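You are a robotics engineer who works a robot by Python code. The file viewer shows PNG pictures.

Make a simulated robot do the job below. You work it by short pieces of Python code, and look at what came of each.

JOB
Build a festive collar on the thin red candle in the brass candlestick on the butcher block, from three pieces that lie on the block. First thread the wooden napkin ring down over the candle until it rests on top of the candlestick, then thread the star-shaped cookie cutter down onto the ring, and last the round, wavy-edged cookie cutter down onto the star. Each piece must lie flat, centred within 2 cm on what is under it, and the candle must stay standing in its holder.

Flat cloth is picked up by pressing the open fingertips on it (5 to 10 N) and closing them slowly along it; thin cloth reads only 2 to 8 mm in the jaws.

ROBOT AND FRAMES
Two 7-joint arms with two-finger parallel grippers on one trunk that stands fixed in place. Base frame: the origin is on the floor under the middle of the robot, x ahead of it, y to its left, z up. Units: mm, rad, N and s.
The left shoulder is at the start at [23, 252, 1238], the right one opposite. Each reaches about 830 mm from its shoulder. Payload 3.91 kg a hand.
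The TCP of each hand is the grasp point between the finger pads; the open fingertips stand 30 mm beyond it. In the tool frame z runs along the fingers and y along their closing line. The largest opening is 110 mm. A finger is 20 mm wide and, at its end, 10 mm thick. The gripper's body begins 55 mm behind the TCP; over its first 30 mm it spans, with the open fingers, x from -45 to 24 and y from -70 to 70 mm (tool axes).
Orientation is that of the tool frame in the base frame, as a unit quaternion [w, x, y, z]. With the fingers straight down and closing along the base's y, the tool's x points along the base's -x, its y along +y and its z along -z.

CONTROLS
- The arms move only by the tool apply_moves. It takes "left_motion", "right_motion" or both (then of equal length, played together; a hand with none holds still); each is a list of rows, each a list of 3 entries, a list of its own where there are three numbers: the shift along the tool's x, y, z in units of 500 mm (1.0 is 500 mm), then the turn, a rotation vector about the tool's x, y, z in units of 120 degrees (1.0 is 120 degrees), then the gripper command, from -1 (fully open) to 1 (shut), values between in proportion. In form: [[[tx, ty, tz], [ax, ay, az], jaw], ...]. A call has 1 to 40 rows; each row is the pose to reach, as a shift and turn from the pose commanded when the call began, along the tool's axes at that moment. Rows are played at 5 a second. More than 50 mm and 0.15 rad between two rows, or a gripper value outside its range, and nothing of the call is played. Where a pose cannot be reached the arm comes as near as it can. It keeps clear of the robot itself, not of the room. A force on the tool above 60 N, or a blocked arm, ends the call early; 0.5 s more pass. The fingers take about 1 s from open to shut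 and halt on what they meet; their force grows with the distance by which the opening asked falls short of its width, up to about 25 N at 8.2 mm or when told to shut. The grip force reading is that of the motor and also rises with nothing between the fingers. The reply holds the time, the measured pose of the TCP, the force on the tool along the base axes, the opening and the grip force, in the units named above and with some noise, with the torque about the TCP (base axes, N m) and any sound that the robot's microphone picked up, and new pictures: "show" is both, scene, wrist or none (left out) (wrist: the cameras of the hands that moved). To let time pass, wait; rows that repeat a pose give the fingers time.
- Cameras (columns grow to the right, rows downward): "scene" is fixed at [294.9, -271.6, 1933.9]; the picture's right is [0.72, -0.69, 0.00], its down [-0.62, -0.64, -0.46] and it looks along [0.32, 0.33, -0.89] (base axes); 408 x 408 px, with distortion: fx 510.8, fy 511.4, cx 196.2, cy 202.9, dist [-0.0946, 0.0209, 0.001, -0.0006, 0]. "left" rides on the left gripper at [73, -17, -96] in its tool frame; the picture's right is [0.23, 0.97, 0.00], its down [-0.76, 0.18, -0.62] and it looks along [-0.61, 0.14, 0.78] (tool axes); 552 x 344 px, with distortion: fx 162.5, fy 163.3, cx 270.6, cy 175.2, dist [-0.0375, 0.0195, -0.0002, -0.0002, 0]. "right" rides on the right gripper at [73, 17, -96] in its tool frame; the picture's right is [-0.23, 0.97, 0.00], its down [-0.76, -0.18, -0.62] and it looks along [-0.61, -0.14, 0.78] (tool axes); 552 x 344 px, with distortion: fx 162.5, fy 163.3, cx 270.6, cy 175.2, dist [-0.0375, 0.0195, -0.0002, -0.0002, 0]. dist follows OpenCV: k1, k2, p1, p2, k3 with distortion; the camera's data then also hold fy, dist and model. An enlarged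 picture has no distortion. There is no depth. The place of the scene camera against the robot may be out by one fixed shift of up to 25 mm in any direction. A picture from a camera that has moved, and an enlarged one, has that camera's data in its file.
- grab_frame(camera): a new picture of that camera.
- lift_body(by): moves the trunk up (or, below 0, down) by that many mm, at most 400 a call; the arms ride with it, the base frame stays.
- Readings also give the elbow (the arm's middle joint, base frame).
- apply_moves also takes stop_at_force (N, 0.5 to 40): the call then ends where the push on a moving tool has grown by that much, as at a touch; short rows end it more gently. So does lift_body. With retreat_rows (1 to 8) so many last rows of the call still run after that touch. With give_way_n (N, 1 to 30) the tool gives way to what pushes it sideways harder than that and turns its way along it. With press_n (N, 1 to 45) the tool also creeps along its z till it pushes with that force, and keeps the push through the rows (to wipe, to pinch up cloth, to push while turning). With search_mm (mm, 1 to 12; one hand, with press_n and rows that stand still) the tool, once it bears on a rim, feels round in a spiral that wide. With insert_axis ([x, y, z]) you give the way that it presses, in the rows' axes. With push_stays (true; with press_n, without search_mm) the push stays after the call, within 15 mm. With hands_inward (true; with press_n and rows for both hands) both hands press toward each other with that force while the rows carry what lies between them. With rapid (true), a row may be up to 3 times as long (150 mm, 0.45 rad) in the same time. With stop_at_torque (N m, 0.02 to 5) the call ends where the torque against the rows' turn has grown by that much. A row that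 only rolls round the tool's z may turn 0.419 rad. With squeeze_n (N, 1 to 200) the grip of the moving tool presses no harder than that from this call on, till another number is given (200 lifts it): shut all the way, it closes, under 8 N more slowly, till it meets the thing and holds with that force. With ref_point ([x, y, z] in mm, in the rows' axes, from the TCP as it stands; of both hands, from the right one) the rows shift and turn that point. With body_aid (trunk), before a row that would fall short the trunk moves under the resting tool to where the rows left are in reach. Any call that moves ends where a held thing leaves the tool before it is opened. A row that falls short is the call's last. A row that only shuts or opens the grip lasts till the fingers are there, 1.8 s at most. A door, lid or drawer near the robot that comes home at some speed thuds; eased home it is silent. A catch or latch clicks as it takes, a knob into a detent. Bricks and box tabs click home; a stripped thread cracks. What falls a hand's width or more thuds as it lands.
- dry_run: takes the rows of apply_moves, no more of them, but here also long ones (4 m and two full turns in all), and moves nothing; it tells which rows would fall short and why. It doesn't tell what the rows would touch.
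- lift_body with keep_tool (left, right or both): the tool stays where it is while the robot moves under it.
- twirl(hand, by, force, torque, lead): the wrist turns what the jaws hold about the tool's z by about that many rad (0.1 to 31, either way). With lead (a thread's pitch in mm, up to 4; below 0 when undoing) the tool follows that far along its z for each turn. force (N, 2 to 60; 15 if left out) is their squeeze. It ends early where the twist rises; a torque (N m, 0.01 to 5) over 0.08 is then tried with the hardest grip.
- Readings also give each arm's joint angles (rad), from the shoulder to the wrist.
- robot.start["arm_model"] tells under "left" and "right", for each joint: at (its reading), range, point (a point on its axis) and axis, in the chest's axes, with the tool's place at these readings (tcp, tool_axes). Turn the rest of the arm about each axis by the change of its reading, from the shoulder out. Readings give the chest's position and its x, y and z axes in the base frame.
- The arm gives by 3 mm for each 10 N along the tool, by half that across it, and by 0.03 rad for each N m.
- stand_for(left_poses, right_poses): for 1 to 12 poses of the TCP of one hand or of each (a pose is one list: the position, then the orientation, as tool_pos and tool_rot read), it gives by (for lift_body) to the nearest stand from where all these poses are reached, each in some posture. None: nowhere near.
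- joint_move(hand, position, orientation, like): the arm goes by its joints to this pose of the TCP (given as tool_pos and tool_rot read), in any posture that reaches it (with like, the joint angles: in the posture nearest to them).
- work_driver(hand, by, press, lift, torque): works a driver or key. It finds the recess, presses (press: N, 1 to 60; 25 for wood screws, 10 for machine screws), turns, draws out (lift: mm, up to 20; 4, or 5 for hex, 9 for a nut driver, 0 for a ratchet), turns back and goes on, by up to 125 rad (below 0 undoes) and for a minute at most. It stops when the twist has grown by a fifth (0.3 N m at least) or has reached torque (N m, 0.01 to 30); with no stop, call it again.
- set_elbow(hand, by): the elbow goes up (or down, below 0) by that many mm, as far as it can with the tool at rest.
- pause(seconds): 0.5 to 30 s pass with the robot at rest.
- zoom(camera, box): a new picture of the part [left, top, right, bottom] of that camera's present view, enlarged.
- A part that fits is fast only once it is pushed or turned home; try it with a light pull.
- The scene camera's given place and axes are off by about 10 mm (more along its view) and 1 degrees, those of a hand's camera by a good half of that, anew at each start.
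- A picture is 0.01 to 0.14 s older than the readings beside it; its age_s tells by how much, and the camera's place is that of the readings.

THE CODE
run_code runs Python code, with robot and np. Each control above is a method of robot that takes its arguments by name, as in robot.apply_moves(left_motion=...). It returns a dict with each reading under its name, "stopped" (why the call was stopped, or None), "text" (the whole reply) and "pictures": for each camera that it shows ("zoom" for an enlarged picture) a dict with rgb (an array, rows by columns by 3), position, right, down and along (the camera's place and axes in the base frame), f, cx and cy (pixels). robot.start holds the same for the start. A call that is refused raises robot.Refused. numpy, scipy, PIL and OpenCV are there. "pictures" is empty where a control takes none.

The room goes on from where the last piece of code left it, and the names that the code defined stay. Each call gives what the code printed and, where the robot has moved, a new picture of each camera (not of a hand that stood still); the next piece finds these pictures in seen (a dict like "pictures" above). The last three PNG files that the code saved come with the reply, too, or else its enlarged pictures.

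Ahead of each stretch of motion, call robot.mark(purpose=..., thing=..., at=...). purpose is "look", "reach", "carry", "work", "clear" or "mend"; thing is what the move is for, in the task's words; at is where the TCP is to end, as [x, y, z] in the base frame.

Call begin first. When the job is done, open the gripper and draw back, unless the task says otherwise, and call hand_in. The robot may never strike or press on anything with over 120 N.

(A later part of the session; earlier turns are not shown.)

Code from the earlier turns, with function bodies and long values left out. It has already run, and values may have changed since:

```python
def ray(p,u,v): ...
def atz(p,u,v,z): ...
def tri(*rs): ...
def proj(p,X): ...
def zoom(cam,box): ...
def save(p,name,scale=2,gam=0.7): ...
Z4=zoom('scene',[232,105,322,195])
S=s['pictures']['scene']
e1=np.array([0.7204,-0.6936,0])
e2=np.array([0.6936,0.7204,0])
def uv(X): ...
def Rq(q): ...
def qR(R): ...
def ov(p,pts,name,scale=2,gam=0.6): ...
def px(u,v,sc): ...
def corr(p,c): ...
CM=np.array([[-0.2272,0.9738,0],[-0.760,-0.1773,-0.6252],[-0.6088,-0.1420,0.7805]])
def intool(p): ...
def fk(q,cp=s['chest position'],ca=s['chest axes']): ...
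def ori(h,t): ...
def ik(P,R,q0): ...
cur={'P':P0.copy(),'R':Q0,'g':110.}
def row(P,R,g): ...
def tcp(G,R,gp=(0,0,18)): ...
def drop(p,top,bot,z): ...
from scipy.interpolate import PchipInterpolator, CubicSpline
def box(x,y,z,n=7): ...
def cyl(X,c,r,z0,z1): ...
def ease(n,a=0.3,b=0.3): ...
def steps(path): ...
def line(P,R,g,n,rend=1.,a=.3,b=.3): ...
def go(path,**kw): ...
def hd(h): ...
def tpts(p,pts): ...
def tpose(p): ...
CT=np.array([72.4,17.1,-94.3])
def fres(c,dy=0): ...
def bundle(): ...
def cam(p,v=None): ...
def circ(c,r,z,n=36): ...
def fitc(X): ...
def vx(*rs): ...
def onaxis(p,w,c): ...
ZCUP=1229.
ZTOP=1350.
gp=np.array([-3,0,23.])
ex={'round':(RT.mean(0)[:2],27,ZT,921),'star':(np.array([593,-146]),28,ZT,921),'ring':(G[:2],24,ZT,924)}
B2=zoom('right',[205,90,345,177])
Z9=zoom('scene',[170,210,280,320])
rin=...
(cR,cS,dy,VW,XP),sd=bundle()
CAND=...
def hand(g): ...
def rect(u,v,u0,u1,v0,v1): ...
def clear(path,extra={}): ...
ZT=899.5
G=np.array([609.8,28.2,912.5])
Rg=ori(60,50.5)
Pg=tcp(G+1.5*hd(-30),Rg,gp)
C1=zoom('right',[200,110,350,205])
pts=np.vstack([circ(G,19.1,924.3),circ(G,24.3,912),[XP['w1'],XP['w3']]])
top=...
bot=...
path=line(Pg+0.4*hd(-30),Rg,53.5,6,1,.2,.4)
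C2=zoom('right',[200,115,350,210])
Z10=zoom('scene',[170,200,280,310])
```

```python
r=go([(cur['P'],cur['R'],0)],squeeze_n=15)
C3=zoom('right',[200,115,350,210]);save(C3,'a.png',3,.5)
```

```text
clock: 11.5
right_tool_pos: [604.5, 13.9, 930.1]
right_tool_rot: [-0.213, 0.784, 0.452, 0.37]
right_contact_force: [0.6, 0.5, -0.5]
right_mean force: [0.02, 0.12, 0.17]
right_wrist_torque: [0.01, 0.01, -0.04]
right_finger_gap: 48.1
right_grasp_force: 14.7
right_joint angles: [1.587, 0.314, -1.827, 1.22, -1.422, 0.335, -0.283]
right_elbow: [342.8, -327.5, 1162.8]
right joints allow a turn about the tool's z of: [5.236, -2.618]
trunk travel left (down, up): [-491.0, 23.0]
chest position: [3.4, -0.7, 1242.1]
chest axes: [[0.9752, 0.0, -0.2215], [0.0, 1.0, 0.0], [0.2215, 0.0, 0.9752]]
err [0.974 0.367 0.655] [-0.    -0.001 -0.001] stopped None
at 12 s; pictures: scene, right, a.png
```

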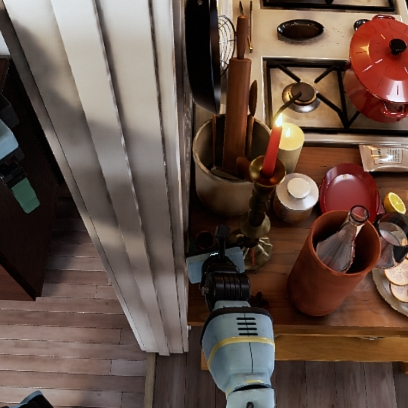

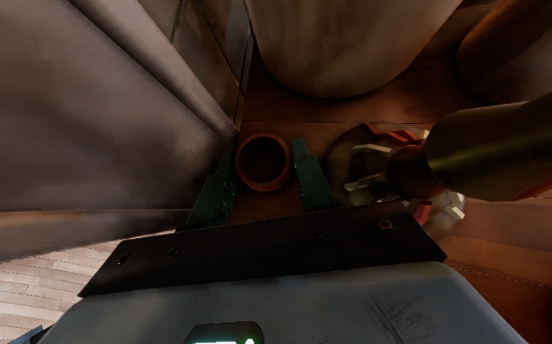

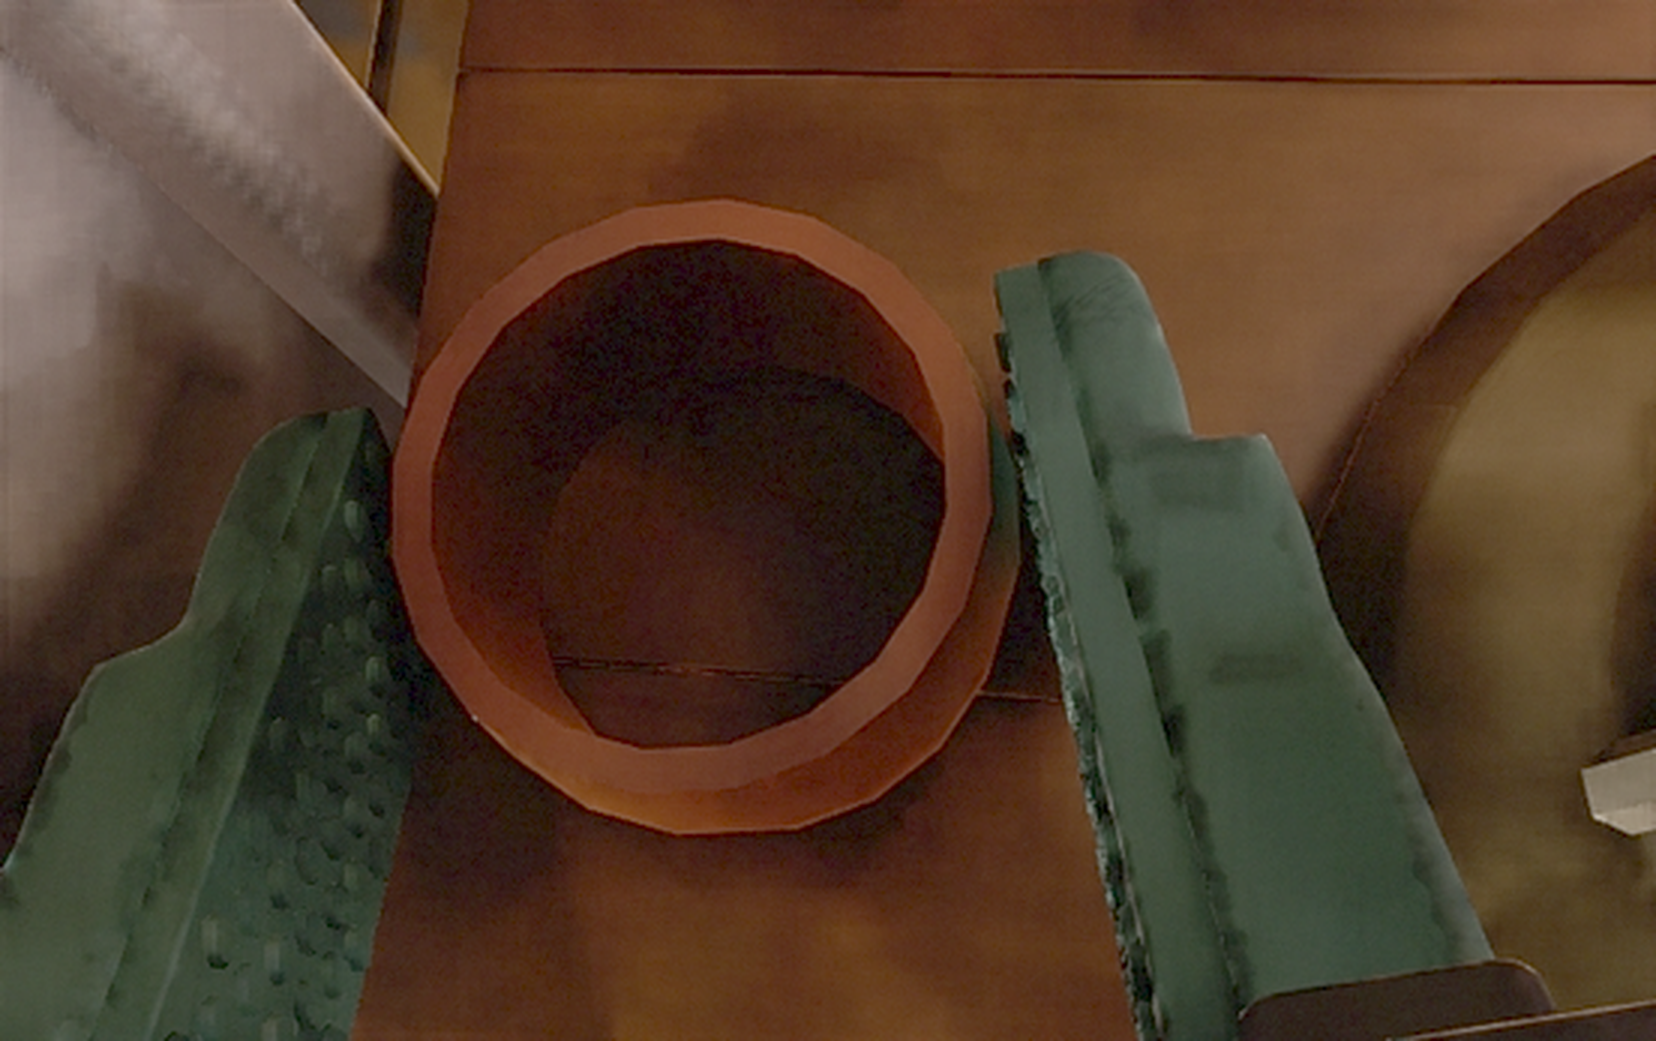

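```python
top=[px(*p,3) for p in [(720,239),(797,253),(866,294),(914,356),(943,428),(946,510),(926,590),(877,662),(811,716),(729,745),(642,749),(559,724),(490,674),(447,600),(431,515),(442,430),(485,353),(556,283),(640,246)]]
c=fitc([atz(cam(C3),*w,925.5) for w in top]);print(c)
Pt,Rt=tpose(C3);gR=Rt.inv().apply(np.r_[c[0],912.7]-Pt);print('ring centre in tool',gR)
def xy(u,v,z): return u*e1+v*e2+[0,0,z]
def spline(wps,t,gp,n,a=.2,b=.25):
    # wps: (point, heading, gap[, tilt]); starts at the present pose
    z=cur['R'].apply([0,0,1]);W=[np.r_[cur['P']+cur['R'].apply(gp),np.degrees(np.arctan2(z[1],z[0])),cur['g'],np.degrees(np.arccos(-z[2]))]]+[np.r_[w[0],w[1],w[2],w[3] if len(w)>3 else t] for w in wps]
    W=np.array(W);d=np.r_[0,np.cumsum(np.linalg.norm(np.diff(W[:,:3],axis=0),axis=1))];f=PchipInterpolator(d/d[-1],W)
    out=[]
    for w in f(ease(n,a,b)):
        R=ori(w[3],w[5]);out.append((tcp(w[:3],R,gp),R,w[4]))
    return out
def dry(path): return robot.dry_run(right_motion=[row(*p) for p in path])['text']
ex.pop('ring',None)
HP=30
wps=[(xy(437,390,950),60,0),(xy(458,352,1050),52,0),(xy(470,345,1270),38,0),(np.r_[CAND,1398]-45*hd(HP),HP,0)]
path=spline(wps,50.5,gR,25,.35,.25)
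print(steps(path),clear(path,ex),[clear([p],ex)['wall'][0] for p in path[:10]],dry(path))
R=ori(HP,50.5);print(dry(path+[(tcp(np.r_[CAND,1403],R,gR),R,0)]))
print([uv(p[0]+p[1].apply(gR)) for p in path])
```

```text
(array([612.631,  26.053]), np.float64(18.96), np.float64(0.1))
ring centre in tool [-3.514  0.392 22.542]
(np.float64(31.5), 0.049) {'wall': (8.9, 'body'), 'stick': (14.2, 'body'), 'foot': (21.5, 'body'), 'candle': (47.3, 'fing'), 'cooler': (79.3, 'body'), 'table': (3.9, 'fing'), 'round': (9.5, 'body'), 'star': (30.0, 'body')} [8.9, 14.0, 22.5, 33.8, 39.3, 43.7, 49.3, 57.7, 67.0, 73.6] every row is in reach
every row is in reach
[array([422.5, 441.5, 913.2]), array([423.8, 436.4, 915.5]), array([425.7, 428.1, 919.7]), array([428.4, 417.1, 926.1]), array([431.9, 404.3, 935.2]), array([436.2, 391.8, 947.6]), array([441.6, 380.7, 964.6]), array([447.7, 369. , 987.9]), array([ 453.7,  358.4, 1016.9]), array([ 457.8,  352.3, 1047.2]), array([ 460.2,  349.9, 1077. ]), array([ 462.3,  347.9, 1107.6]), array([ 464.3,  346.4, 1138.8]), array([ 466. ,  345.3, 1170.3]), array([ 467.6,  344.6, 1201.6]), array([ 468.8,  344.5, 1232.4]), array([ 469.8,  344.8, 1262.3]), array([ 471.9,  347.2, 1291.2]), array([ 478.1,  354.7, 1319.4]), array([ 486.1,  364.5, 1343.8]), array([ 493.6,  374.2, 1363.6]), array([ 499.8,  382.2, 1378.7]), array([ 504.2,  388.1, 1389.5]), array([ 506.8,  391.7, 1395.9]), array([ 507.6,  392.9, 1398. ])]
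at 12 s; pictures: scene
```

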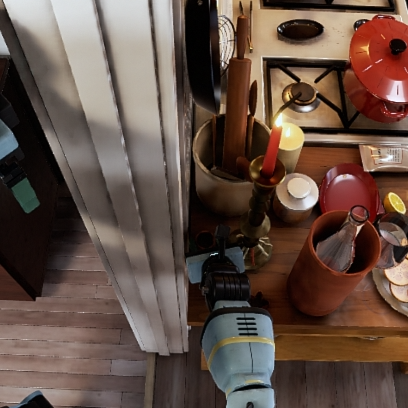

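```python
wps=[(xy(425,433,922),60,0),(xy(439,390,962),60,0)]+wps[1:]
path=spline(wps,50.5,gR,25,.35,.25);print(steps(path),clear(path,ex))
robot.mark(purpose='carry',thing='wooden napkin ring',at=list(map(float,tcp(np.r_[CAND,1238],ori(HP,50.5),gR))))
r=go(path)
D1=zoom('right',[200,115,350,210])
D2=zoom('right',[195,85,355,185]);ov(cam(D2),np.vstack([circ(CAND,7.5,1350,12),circ(CAND,31,1229)]),'a.png',3,.8)
Z11=zoom('scene',[225,100,315,190]);save(Z11,'b.png',3,.8)
```

```text
(np.float64(31.3), 0.054) {'wall': (8.5, 'body'), 'stick': (12.9, 'body'), 'foot': (21.4, 'body'), 'candle': (47.3, 'fing'), 'cooler': (79.2, 'body'), 'table': (4.3, 'fing'), 'round': (9.9, 'body'), 'star': (36.4, 'body')}
clock: 17.0
right_tool_pos: [625.1, -75.9, 1415.3]
right_tool_rot: [-0.11, 0.874, 0.234, 0.412]
right_contact_force: [-0.8, 0.7, 0.5]
right_wrist_torque: [0.01, 0.01, 0.01]
right_finger_gap: 48.3
right_grasp_force: 14.9
right_joint angles: [2.407, 0.368, -1.672, 1.152, -1.363, 1.07, 0.344]
right_elbow: [289.3, -344.4, 1421.9]
right joints allow a turn about the tool's z of: [2.967, -3.316]
trunk travel left (down, up): [-491.0, 23.0]
chest position: [3.1, -0.6, 1242.4]
chest axes: [[0.9754, 0.0, -0.2203], [0.0, 1.0, -0.0001], [0.2203, 0.0001, 0.9754]]
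err [0.24  0.393 0.25 ] [-0.001  0.    -0.001] stopped None
at 17 s; pictures: scene, right, a.png, b.png
```

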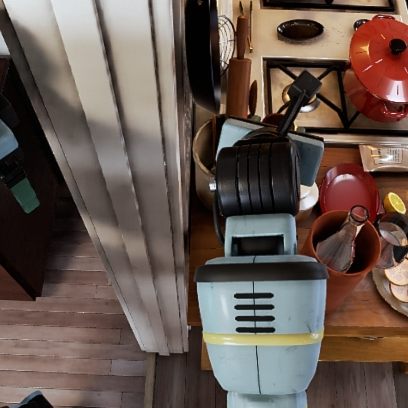

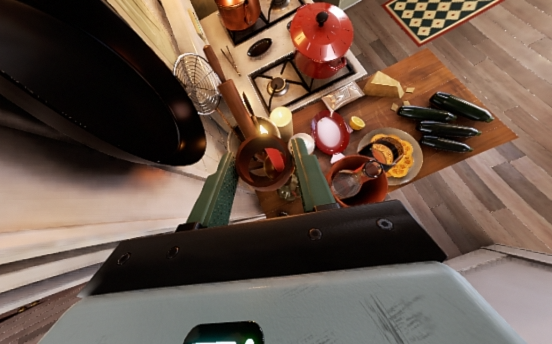

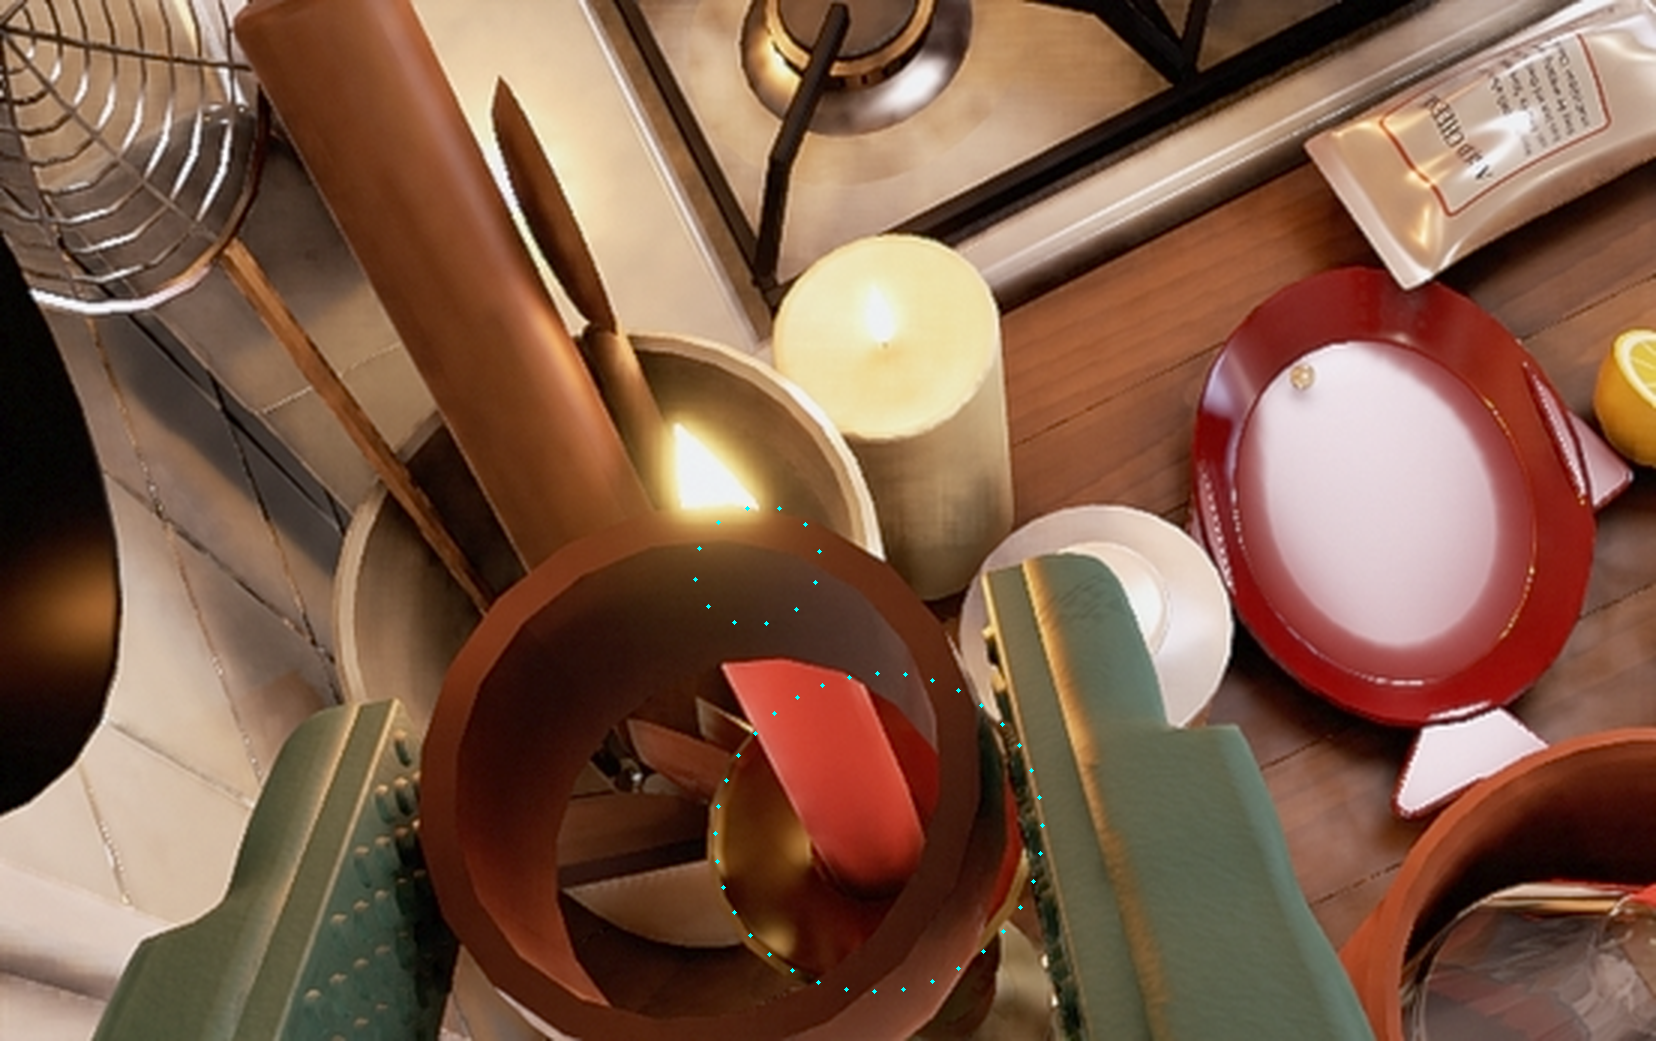

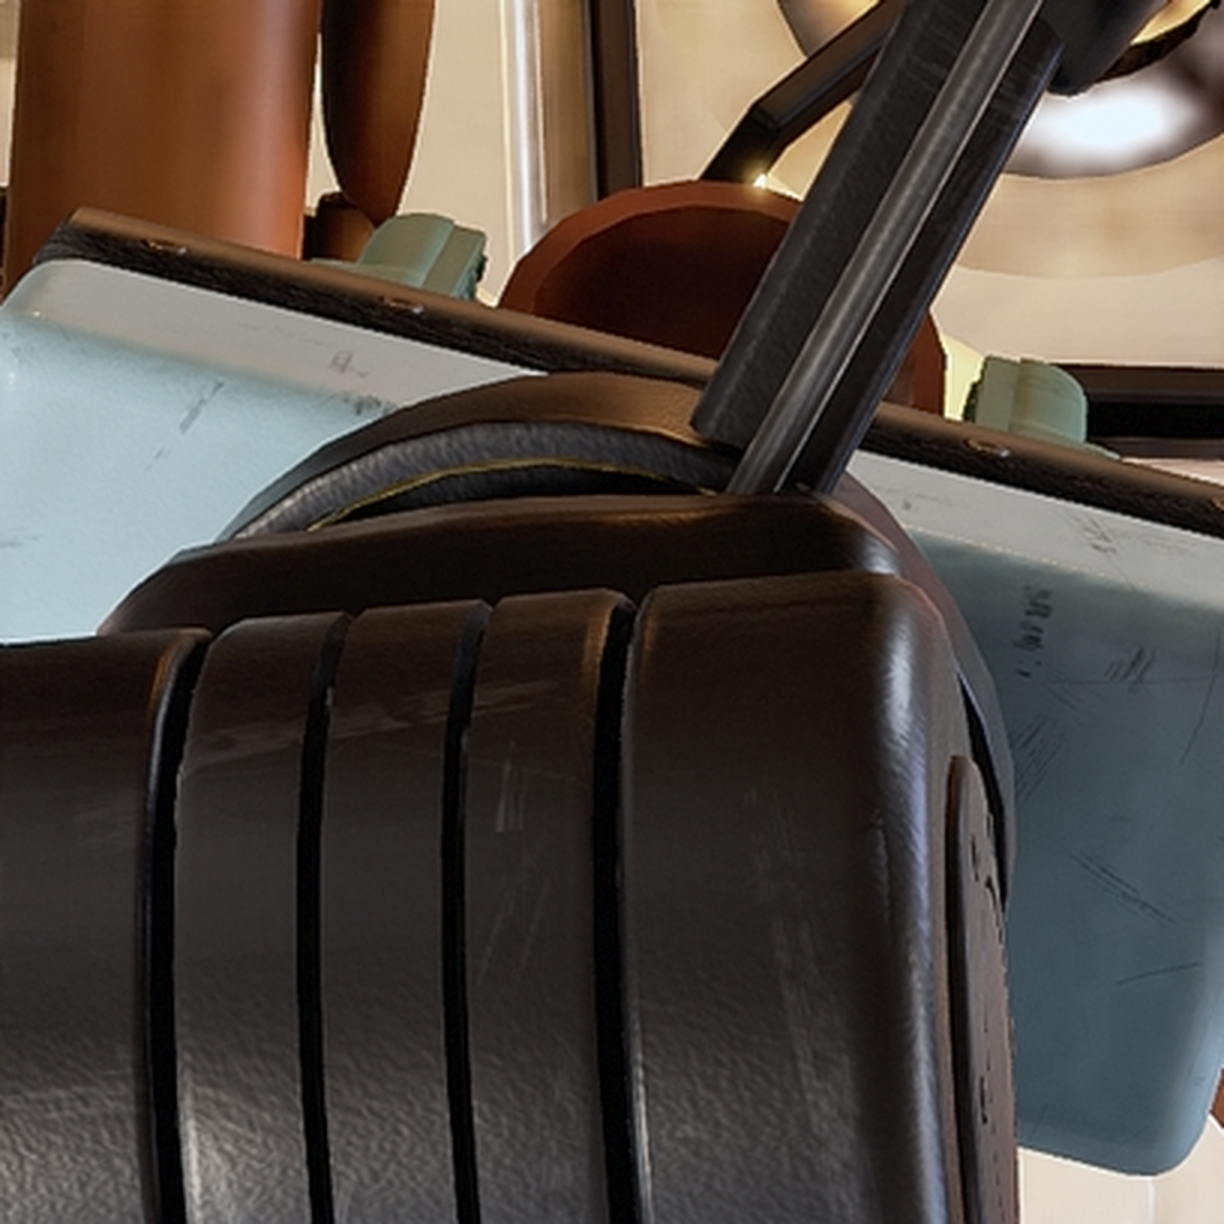

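```python
D0=robot.grab_frame(camera='right')['pictures']['right']
print('flame tip',tri(ray(cam(D2),*px(678,424,3)),ray(cam(Z4,'S'),*px(443,73,2))))
print('pillar wick',tri(ray(cam(D2),*px(885,347,3)),ray(cam(Z4,'S'),*px(493,299,2))))
for w in [(0,88),(60,125),(100,147),(140,160),(180,166),(205,150),(190,95),(150,40)]:
    o,d=ray(cam(D0),*w);print(w,[uv(o+d*(u-o@e1)/(d@e1)) for u in (385,435)])
cupS=[px(*p,2) for p in [(149,600),(155,548),(188,497),(250,463),(400,482),(450,513),(482,570),(486,622),(468,678),(418,724),(340,745),(262,737),(198,703),(160,655)]]
cupD=[px(*p,3) for p in [(752,727),(722,772),(709,820),(711,875),(730,920),(768,962),(808,984),(998,925),(1022,885)]]
for z in (1222,1226,1230,1234): print(z,fitc([atz(cam(Z4,'S'),*w,z) for w in cupS]),fitc([atz(cam(D2),*w,z) for w in cupD]))
# candle's middle line as seen from the hand
for a,b in [((735,690),(858,672)),((812,835),(915,815))]:
    print([onaxis(cam(D2),px(*w,3),CAND) for w in(a,b)])
pts=np.vstack([circ(CAND,9.4-1.7*(z-1222)/128,z,24) for z in (1222,1250,1280,1310,1350)])
ov(cam(D1),pts,'a.png',3,.6)
```

```text
flame tip (array([ 677.252,  -44.07 , 1382.848]), [0.6, 0.6])
pillar wick (array([ 876.28 ,   48.794, 1029.279]), [0.6, 0.6])
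(0, 88) [array([ 385. ,  489.2, 1467.9]), array([ 435. ,  435.4, 1491.5])]
(60, 125) [array([ 385. ,  475.4, 1447.7]), array([ 435. ,  426.8, 1478.9])]
(100, 147) [array([ 385. ,  465.9, 1425.5]), array([ 435. ,  420.9, 1465.1])]
(140, 160) [array([ 385. ,  464.9, 1389.2]), array([ 435. ,  420.3, 1442.7])]
(180, 166) [array([ 385. ,  476.6, 1322.9]), array([ 435. ,  427.6, 1401.5])]
(205, 150) [array([ 385. ,  549.8, 1214.9]), array([ 435. ,  472.9, 1334.6])]
(190, 95) [array([ 385. ,  746.1, 1181.7]), array([ 435. ,  594.7, 1314. ])]
(150, 40) [array([ 385. ,  813.2, 1289.1]), array([ 435. ,  636.3, 1380.6])]
1222 (array([679.976, -42.677]), np.float64(31.62), np.float64(0.38)) (array([677.724, -43.561]), np.float64(31.61), np.float64(0.14))
1226 (array([677.841, -43.968]), np.float64(31.45), np.float64(0.38)) (array([676.885, -44.398]), np.float64(31.2), np.float64(0.14))
1230 (array([675.707, -45.259]), np.float64(31.27), np.float64(0.37)) (array([676.047, -45.235]), np.float64(30.79), np.float64(0.14))
1234 (array([673.572, -46.551]), np.float64(31.1), np.float64(0.37)) (array([675.208, -46.071]), np.float64(30.38), np.float64(0.14))
[array([ 669.745,  -40.354, 1321.017]), array([ 681.535,  -51.891, 1306.812])]
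[array([ 668.722,  -39.693, 1246.821]), array([ 682.048,  -52.643, 1229.133])]
at 17 s; pictures: a.png
```

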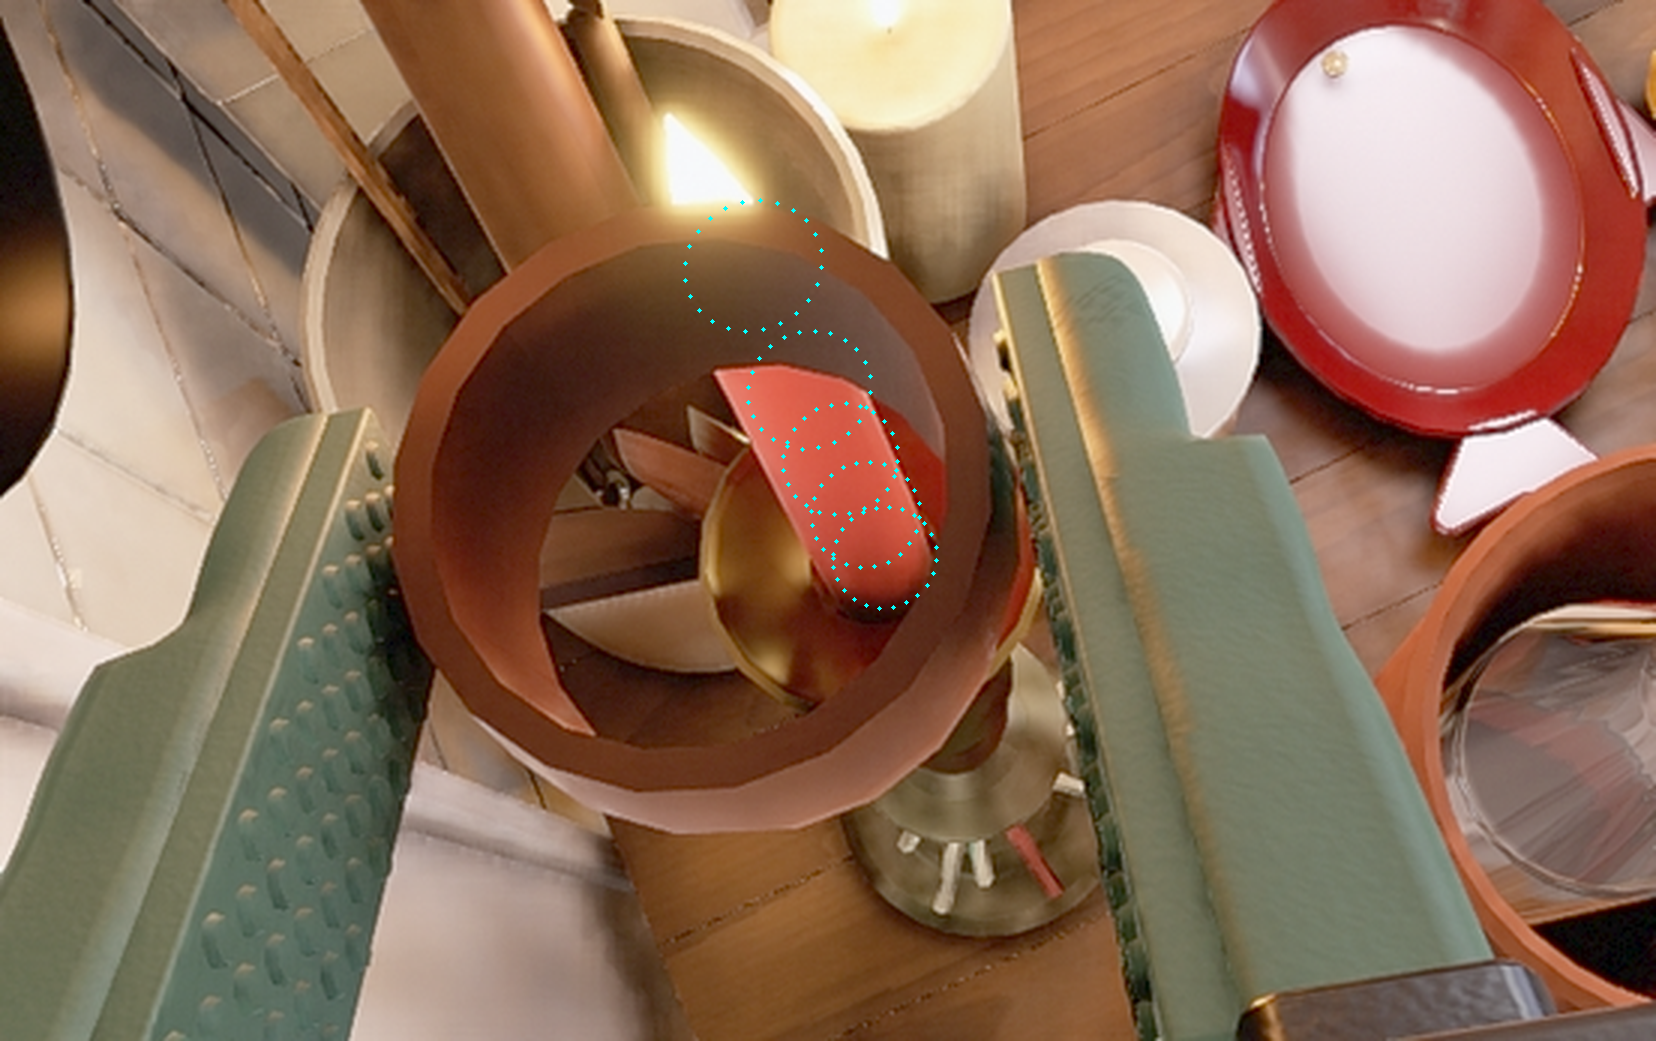

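```python
CAND=np.array([676.3,-45.1])
hole=[px(*p,2) for p in [(249,605),(256,585),(258,640),(285,661),(318,668),(352,660),(372,638),(378,612)]]
for z in (1220,1223,1226,1229): print(z,fitc([atz(cam(Z4,'S'),*w,z) for w in hole]))
print(tpose(D1)[0]-cur['P'])
off=tpose(D1)[0]-cur['P'];off[2]=0
ax=lambda z: np.r_[CAND,z]-off
path=spline([(ax(1401)-14*hd(HP),HP,0),(ax(1392),HP,0),(ax(1370),HP,0),(ax(1334),HP,0)],50.5,gR,12,.25,.3)
print(steps(path),clear(path),dry(path));print([(p[0]+p[1].apply(gR)).round(1) for p in path])
r=go(path)
E1=zoom('right',[200,115,350,210]);ov(cam(E1),np.vstack([circ(CAND,7.7,1350,24),circ(CAND,31,1229)]),'a.png',3,.7)
```

```text
1220 (array([678.396, -43.66 ]), np.float64(11.97), np.float64(0.1))
1223 (array([676.806, -44.622]), np.float64(11.92), np.float64(0.1))
1226 (array([675.216, -45.584]), np.float64(11.87), np.float64(0.1))
1229 (array([673.626, -46.546]), np.float64(11.82), np.float64(0.1))
[-0.354  0.071  1.109]
(np.float64(13.5), 0.0) {'wall': (66.6, 'body'), 'stick': (95.3, 'fing'), 'foot': (399.8, 'fing'), 'candle': (-8.6, 'fing'), 'cooler': (111.1, 'body'), 'table': (424.8, 'fing')} every row is in reach
[array([ 640. ,  -67.8, 1398.5]), array([ 645.4,  -64.2, 1399.8]), array([ 654. ,  -58.7, 1400.8]), array([ 663.8,  -52.6, 1401. ]), array([ 674.6,  -46.4, 1395.9]), array([ 676.7,  -45.2, 1386.2]), array([ 676.7,  -45.2, 1373.1]), array([ 676.7,  -45.2, 1360.8]), array([ 676.7,  -45.2, 1349.2]), array([ 676.7,  -45.2, 1340.8]), array([ 676.7,  -45.2, 1335.7]), array([ 676.7,  -45.2, 1334. ])]
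clock: 19.8
right_tool_pos: [663.0, -51.6, 1351.3]
right_tool_rot: [-0.11, 0.874, 0.234, 0.412]
right_contact_force: [0.8, -0.3, 0.4]
right_wrist_torque: [0.01, 0.01, -0.04]
right_finger_gap: 48.3
right_grasp_force: 13.8
right_joint angles: [2.311, 0.295, -1.737, 1.094, -1.4, 0.942, 0.347]
right_elbow: [310.7, -321.3, 1393.1]
right joints allow a turn about the tool's z of: [2.967, -3.316]
trunk travel left (down, up): [-491.0, 23.0]
chest position: [4.5, -0.7, 1242.0]
chest axes: [[0.9745, 0.0, -0.2242], [0.0, 1.0, 0.0], [0.2242, 0.0, 0.9745]]
err [-0.329  0.811  0.25 ] [-0.001  0.    -0.001] stopped None
at 20 s; pictures: scene, right, a.png
```

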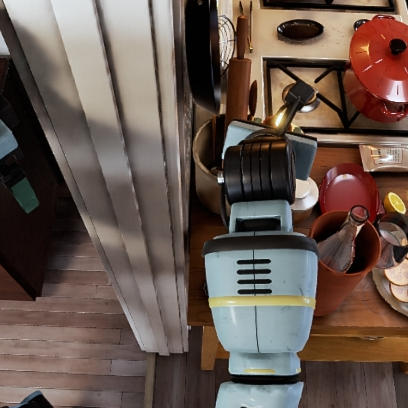

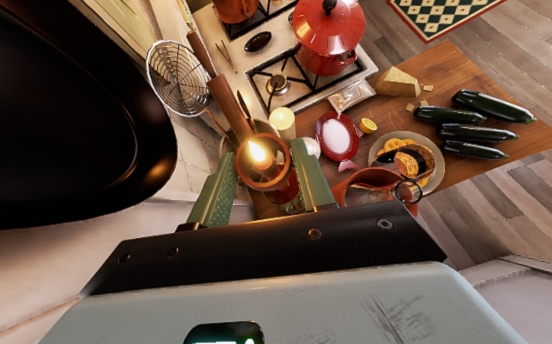

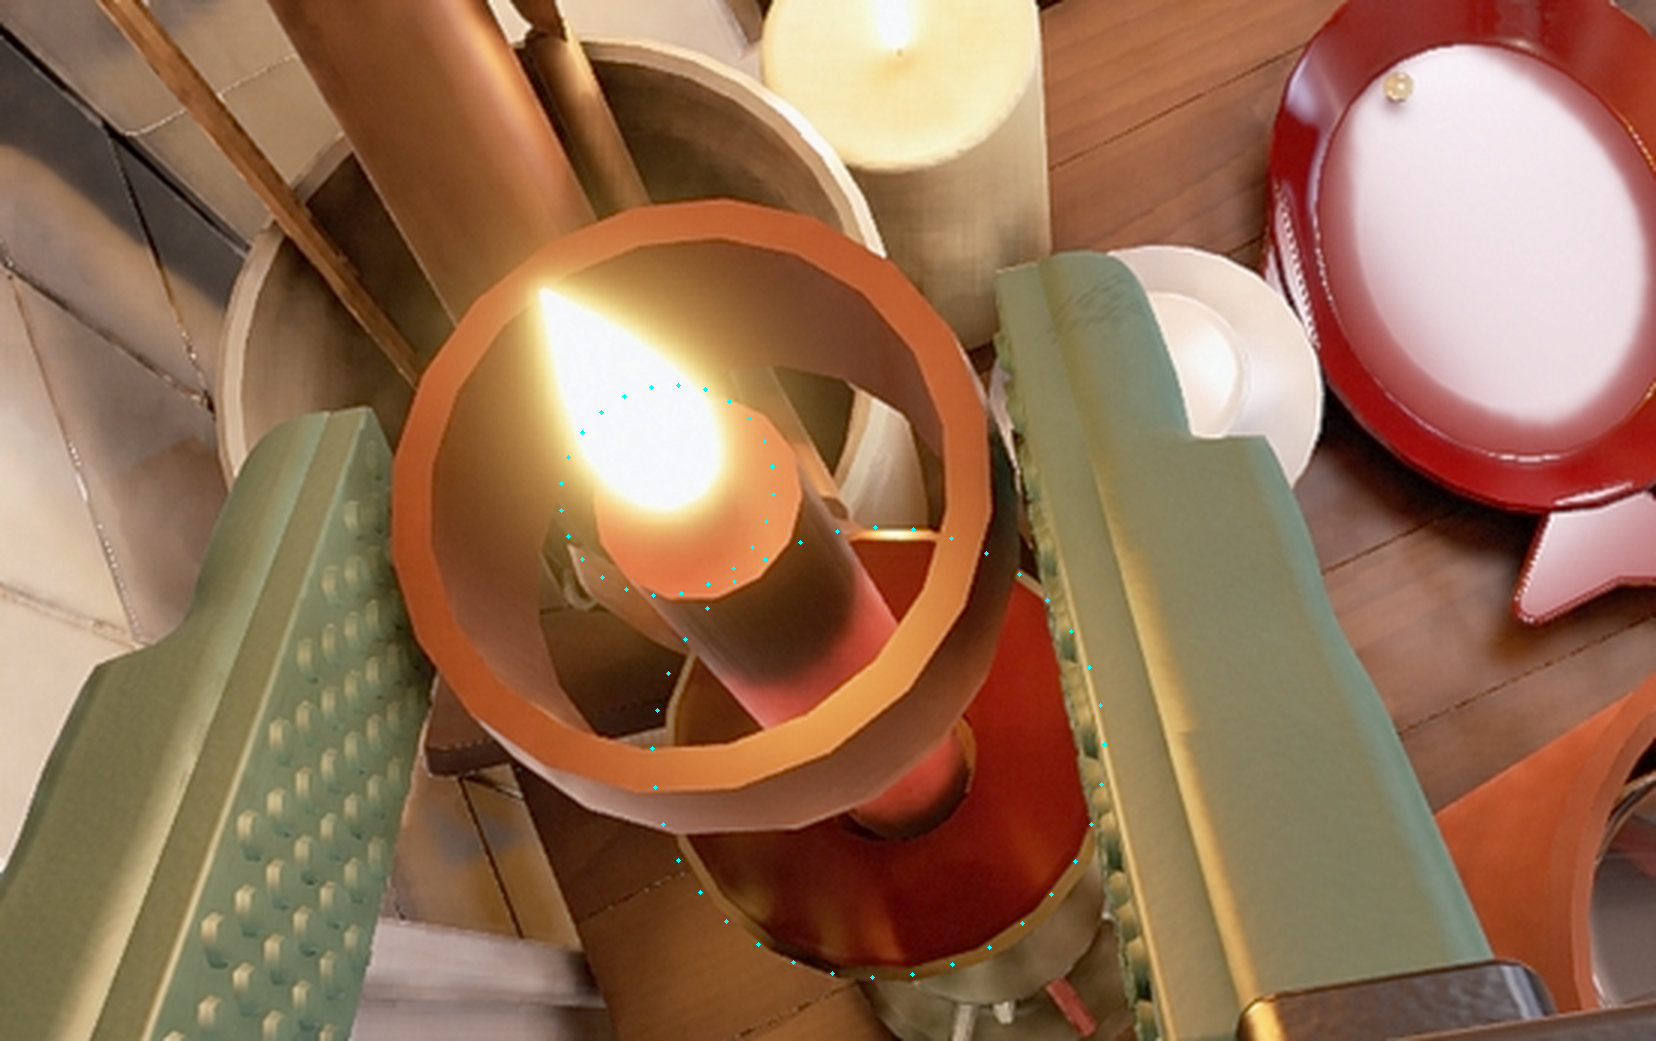

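```python
def camP(p,P=None,R=None):
    P=cur['P'] if P is None else P;R=cur['R'] if R is None else R
    q=dict(p);q['position']=P+R.apply(CT);q['right'],q['down'],q['along']=R.apply(CM);return corr(q,cR)
ct=[px(*p,3) for p in [(765,411),(795,449),(801,498),(783,548),(742,586),(690,600),(638,588),(604,548),(596,500)]]
cupE=[px(*p,3) for p in [(694,655),(667,722),(680,845),(718,912),(790,961),(880,979),(972,962),(1045,912),(1088,850),(1040,582),(930,528),(865,528)]]
print(tpose(E1)[0]-cur['P'])
E1c=camP(E1)
for z in (1346,1350,1354): print(z,fitc([atz(E1c,*w,z) for w in ct]))
for z in (1225,1229): print(z,fitc([atz(E1c,*w,z) for w in cupE]))
print('ring',fitc([atz(E1c,*w,1334+12.8) for w in top]))
path=spline([(ax(1252)+[0.3,-0.4,0],HP,0)],50.5,gR,8,.3,.35)
print(clear([(p[0],p[1],48) for p in path]))
r=go(path)
E2=zoom('right',[170,80,370,206]);E2c=camP(E2);ov(E2c,np.vstack([circ(CAND,7.7,1350,24),circ(CAND,31,1229)]),'a.png',3,.7)
```

```text
[ 0.313 -0.577  1.759]
1346 (array([676.663, -46.044]), np.float64(7.66), np.float64(0.13))
1350 (array([675.84, -47.33]), np.float64(7.41), np.float64(0.12))
1354 (array([675.018, -48.616]), np.float64(7.15), np.float64(0.12))
1225 (array([676.213, -45.663]), np.float64(31.3), np.float64(0.45))
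1229 (array([675.813, -46.306]), np.float64(30.77), np.float64(0.44))
ring (array([676.689, -45.163]), np.float64(18.95), np.float64(0.1))
{'wall': (66.6, 'body'), 'stick': (13.3, 'fing'), 'foot': (317.8, 'fing'), 'candle': (14.7, 'fing'), 'cooler': (49.1, 'body'), 'table': (342.8, 'fing')}
clock: 21.7
right_tool_pos: [662.2, -51.5, 1269.3]
right_tool_rot: [-0.11, 0.874, 0.234, 0.412]
right_contact_force: [0.2, -0.2, 0.0]
right_wrist_torque: [0.0, 0.0, 0.01]
right_finger_gap: 48.3
right_grasp_force: 14.7
right_joint angles: [2.229, 0.36, -1.813, 1.276, -1.545, 0.801, 0.504]
right_elbow: [317.7, -340.7, 1364.9]
right joints allow a turn about the tool's z of: [2.443, -3.491]
trunk travel left (down, up): [-491.0, 23.0]
chest position: [4.8, -0.7, 1241.9]
chest axes: [[0.9744, 0.0, -0.2246], [0.0, 1.0, 0.0001], [0.2246, -0.0001, 0.9744]]
err [-1.429  1.311  0.25 ] [-0.001  0.    -0.001] stopped None
at 22 s; pictures: scene, right, a.png
```

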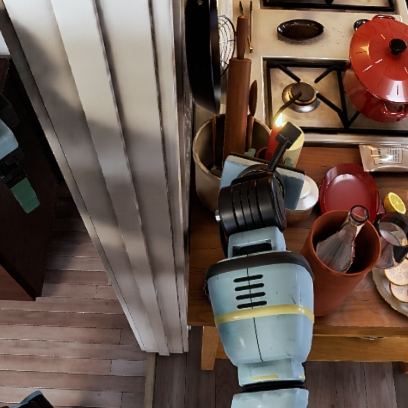

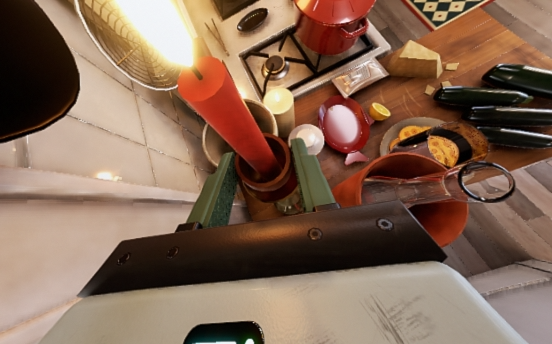

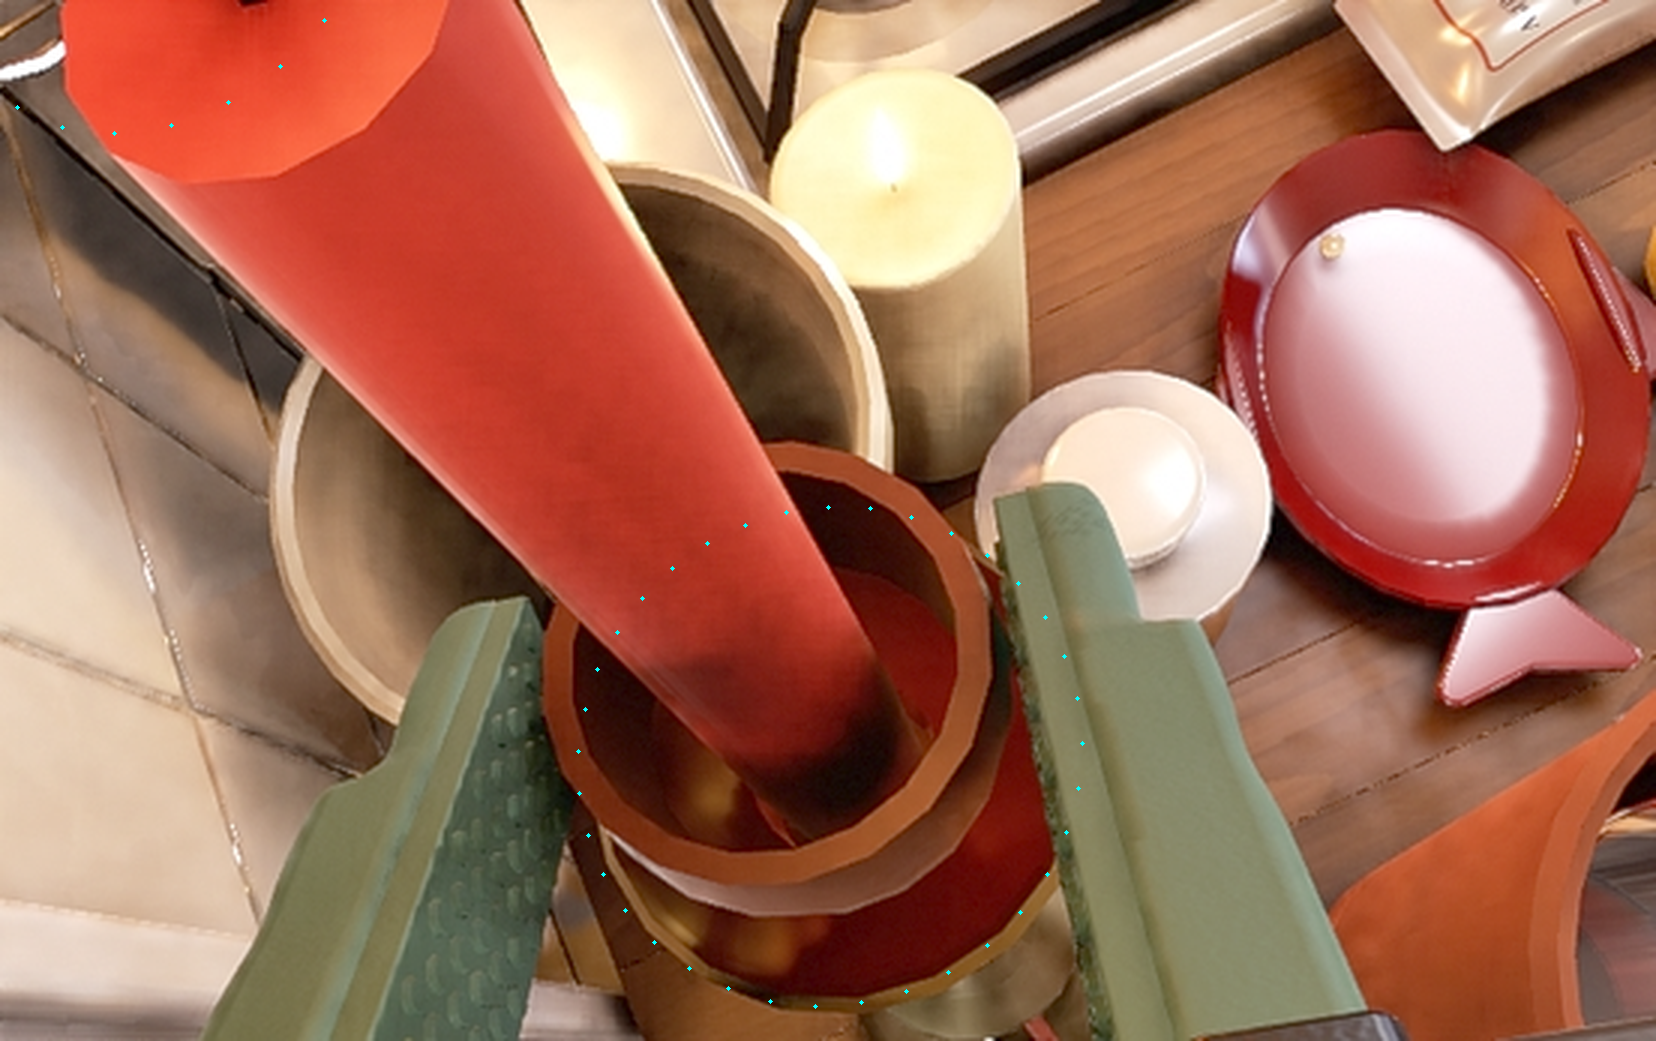

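```python
E0=robot.grab_frame(camera='right')['pictures']['right']
X,e=tri(ray(cam(S,'S'),*px(1077,643,3)),ray(camP(E0),487,181));print('bottle neck',X,uv(X),e);NECK=X
cupF=[px(*p,3) for p in [(599,833),(620,895),(680,962),(760,1003),(858,1012),(950,984),(1025,924),(1057,875),(975,538),(1000,562)]]
ct2=[px(*p,3) for p in [(66,5),(66,78),(105,150),(185,183),(280,176),(368,126),(432,50),(448,2)]]
for z in (1225,1227,1229): print(z,fitc([atz(E2c,*w,z) for w in cupF]))
for z in (1344,1346,1348,1350): print(z,fitc([atz(E2c,*w,z) for w in ct2]))
print('ring',fitc([atz(camP(C3),*w,1252+12.8) for w in top]),tpose(E2)[0]-cur['P'])
d=np.r_[fitc([atz(E2c,*w,1227.5) for w in cupF])[0]-fitc([atz(camP(C3),*w,1252+12.8) for w in top])[0],0];print(d)
assert np.linalg.norm(d)<3
P1=cur['P'].copy()
path=[(P1+d*min(1,k/6)+[0,0,-k],cur['R'],0) for k in (2.5,5,7,8.5,10,11,12,13,14,15,16,17,18)]
r=go(path,stop_at_force=2)
E3=zoom('right',[200,115,350,210]);save(E3,'a.png',3,.6)
```

```text
bottle neck [ 717.077 -200.747 1244.176] [ 655.8  352.7 1244.2] [1.0, 1.0]
1225 (array([676.885, -45.513]), np.float64(31.92), np.float64(0.3))
1227 (array([676.576, -46.009]), np.float64(31.51), np.float64(0.3))
1229 (array([676.268, -46.505]), np.float64(31.11), np.float64(0.3))
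1344 (array([678.715, -43.272]), np.float64(8.17), np.float64(0.05))
1346 (array([677.366, -45.404]), np.float64(7.75), np.float64(0.05))
1348 (array([676.017, -47.535]), np.float64(7.33), np.float64(0.05))
1350 (array([674.668, -49.667]), np.float64(6.9), np.float64(0.04))
ring (array([676.989, -45.563]), np.float64(18.95), np.float64(0.1)) [ 0.069 -0.385  0.89 ]
[-0.49  -0.569  0.   ]
clock: 23.1
right_tool_pos: [662.0, -52.0, 1265.3]
right_tool_rot: [-0.11, 0.874, 0.233, 0.412]
right_contact_force: [0.9, -0.1, -0.1]
right_wrist_torque: [0.05, -0.03, -0.03]
right_finger_gap: 48.3
right_grasp_force: 15.1
right_joint angles: [2.225, 0.363, -1.815, 1.285, -1.555, 0.794, 0.513]
right_elbow: [320.5, -343.0, 1363.7]
right joints allow a turn about the tool's z of: [2.443, -3.491]
trunk travel left (down, up): [-490.0, 24.0]
chest position: [4.7, -0.7, 1241.9]
chest axes: [[0.9744, 0.0, -0.2247], [0.0, 1.0, 0.0], [0.2247, 0.0, 0.9744]]
stopped in row 4 (right hand): the force on the tool changed by as much as was asked; the commanded pose now lies on the row's line, as far along as the tool got
err [-1.14  1.38 14.25] [ 0.     0.    -0.002] stopped stopped in row 4 (right hand): the force on the tool changed by as much as was asked; the commanded pose now lies on the row's line, as far along as the tool got
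at 23 s; pictures: scene, right, a.png
```

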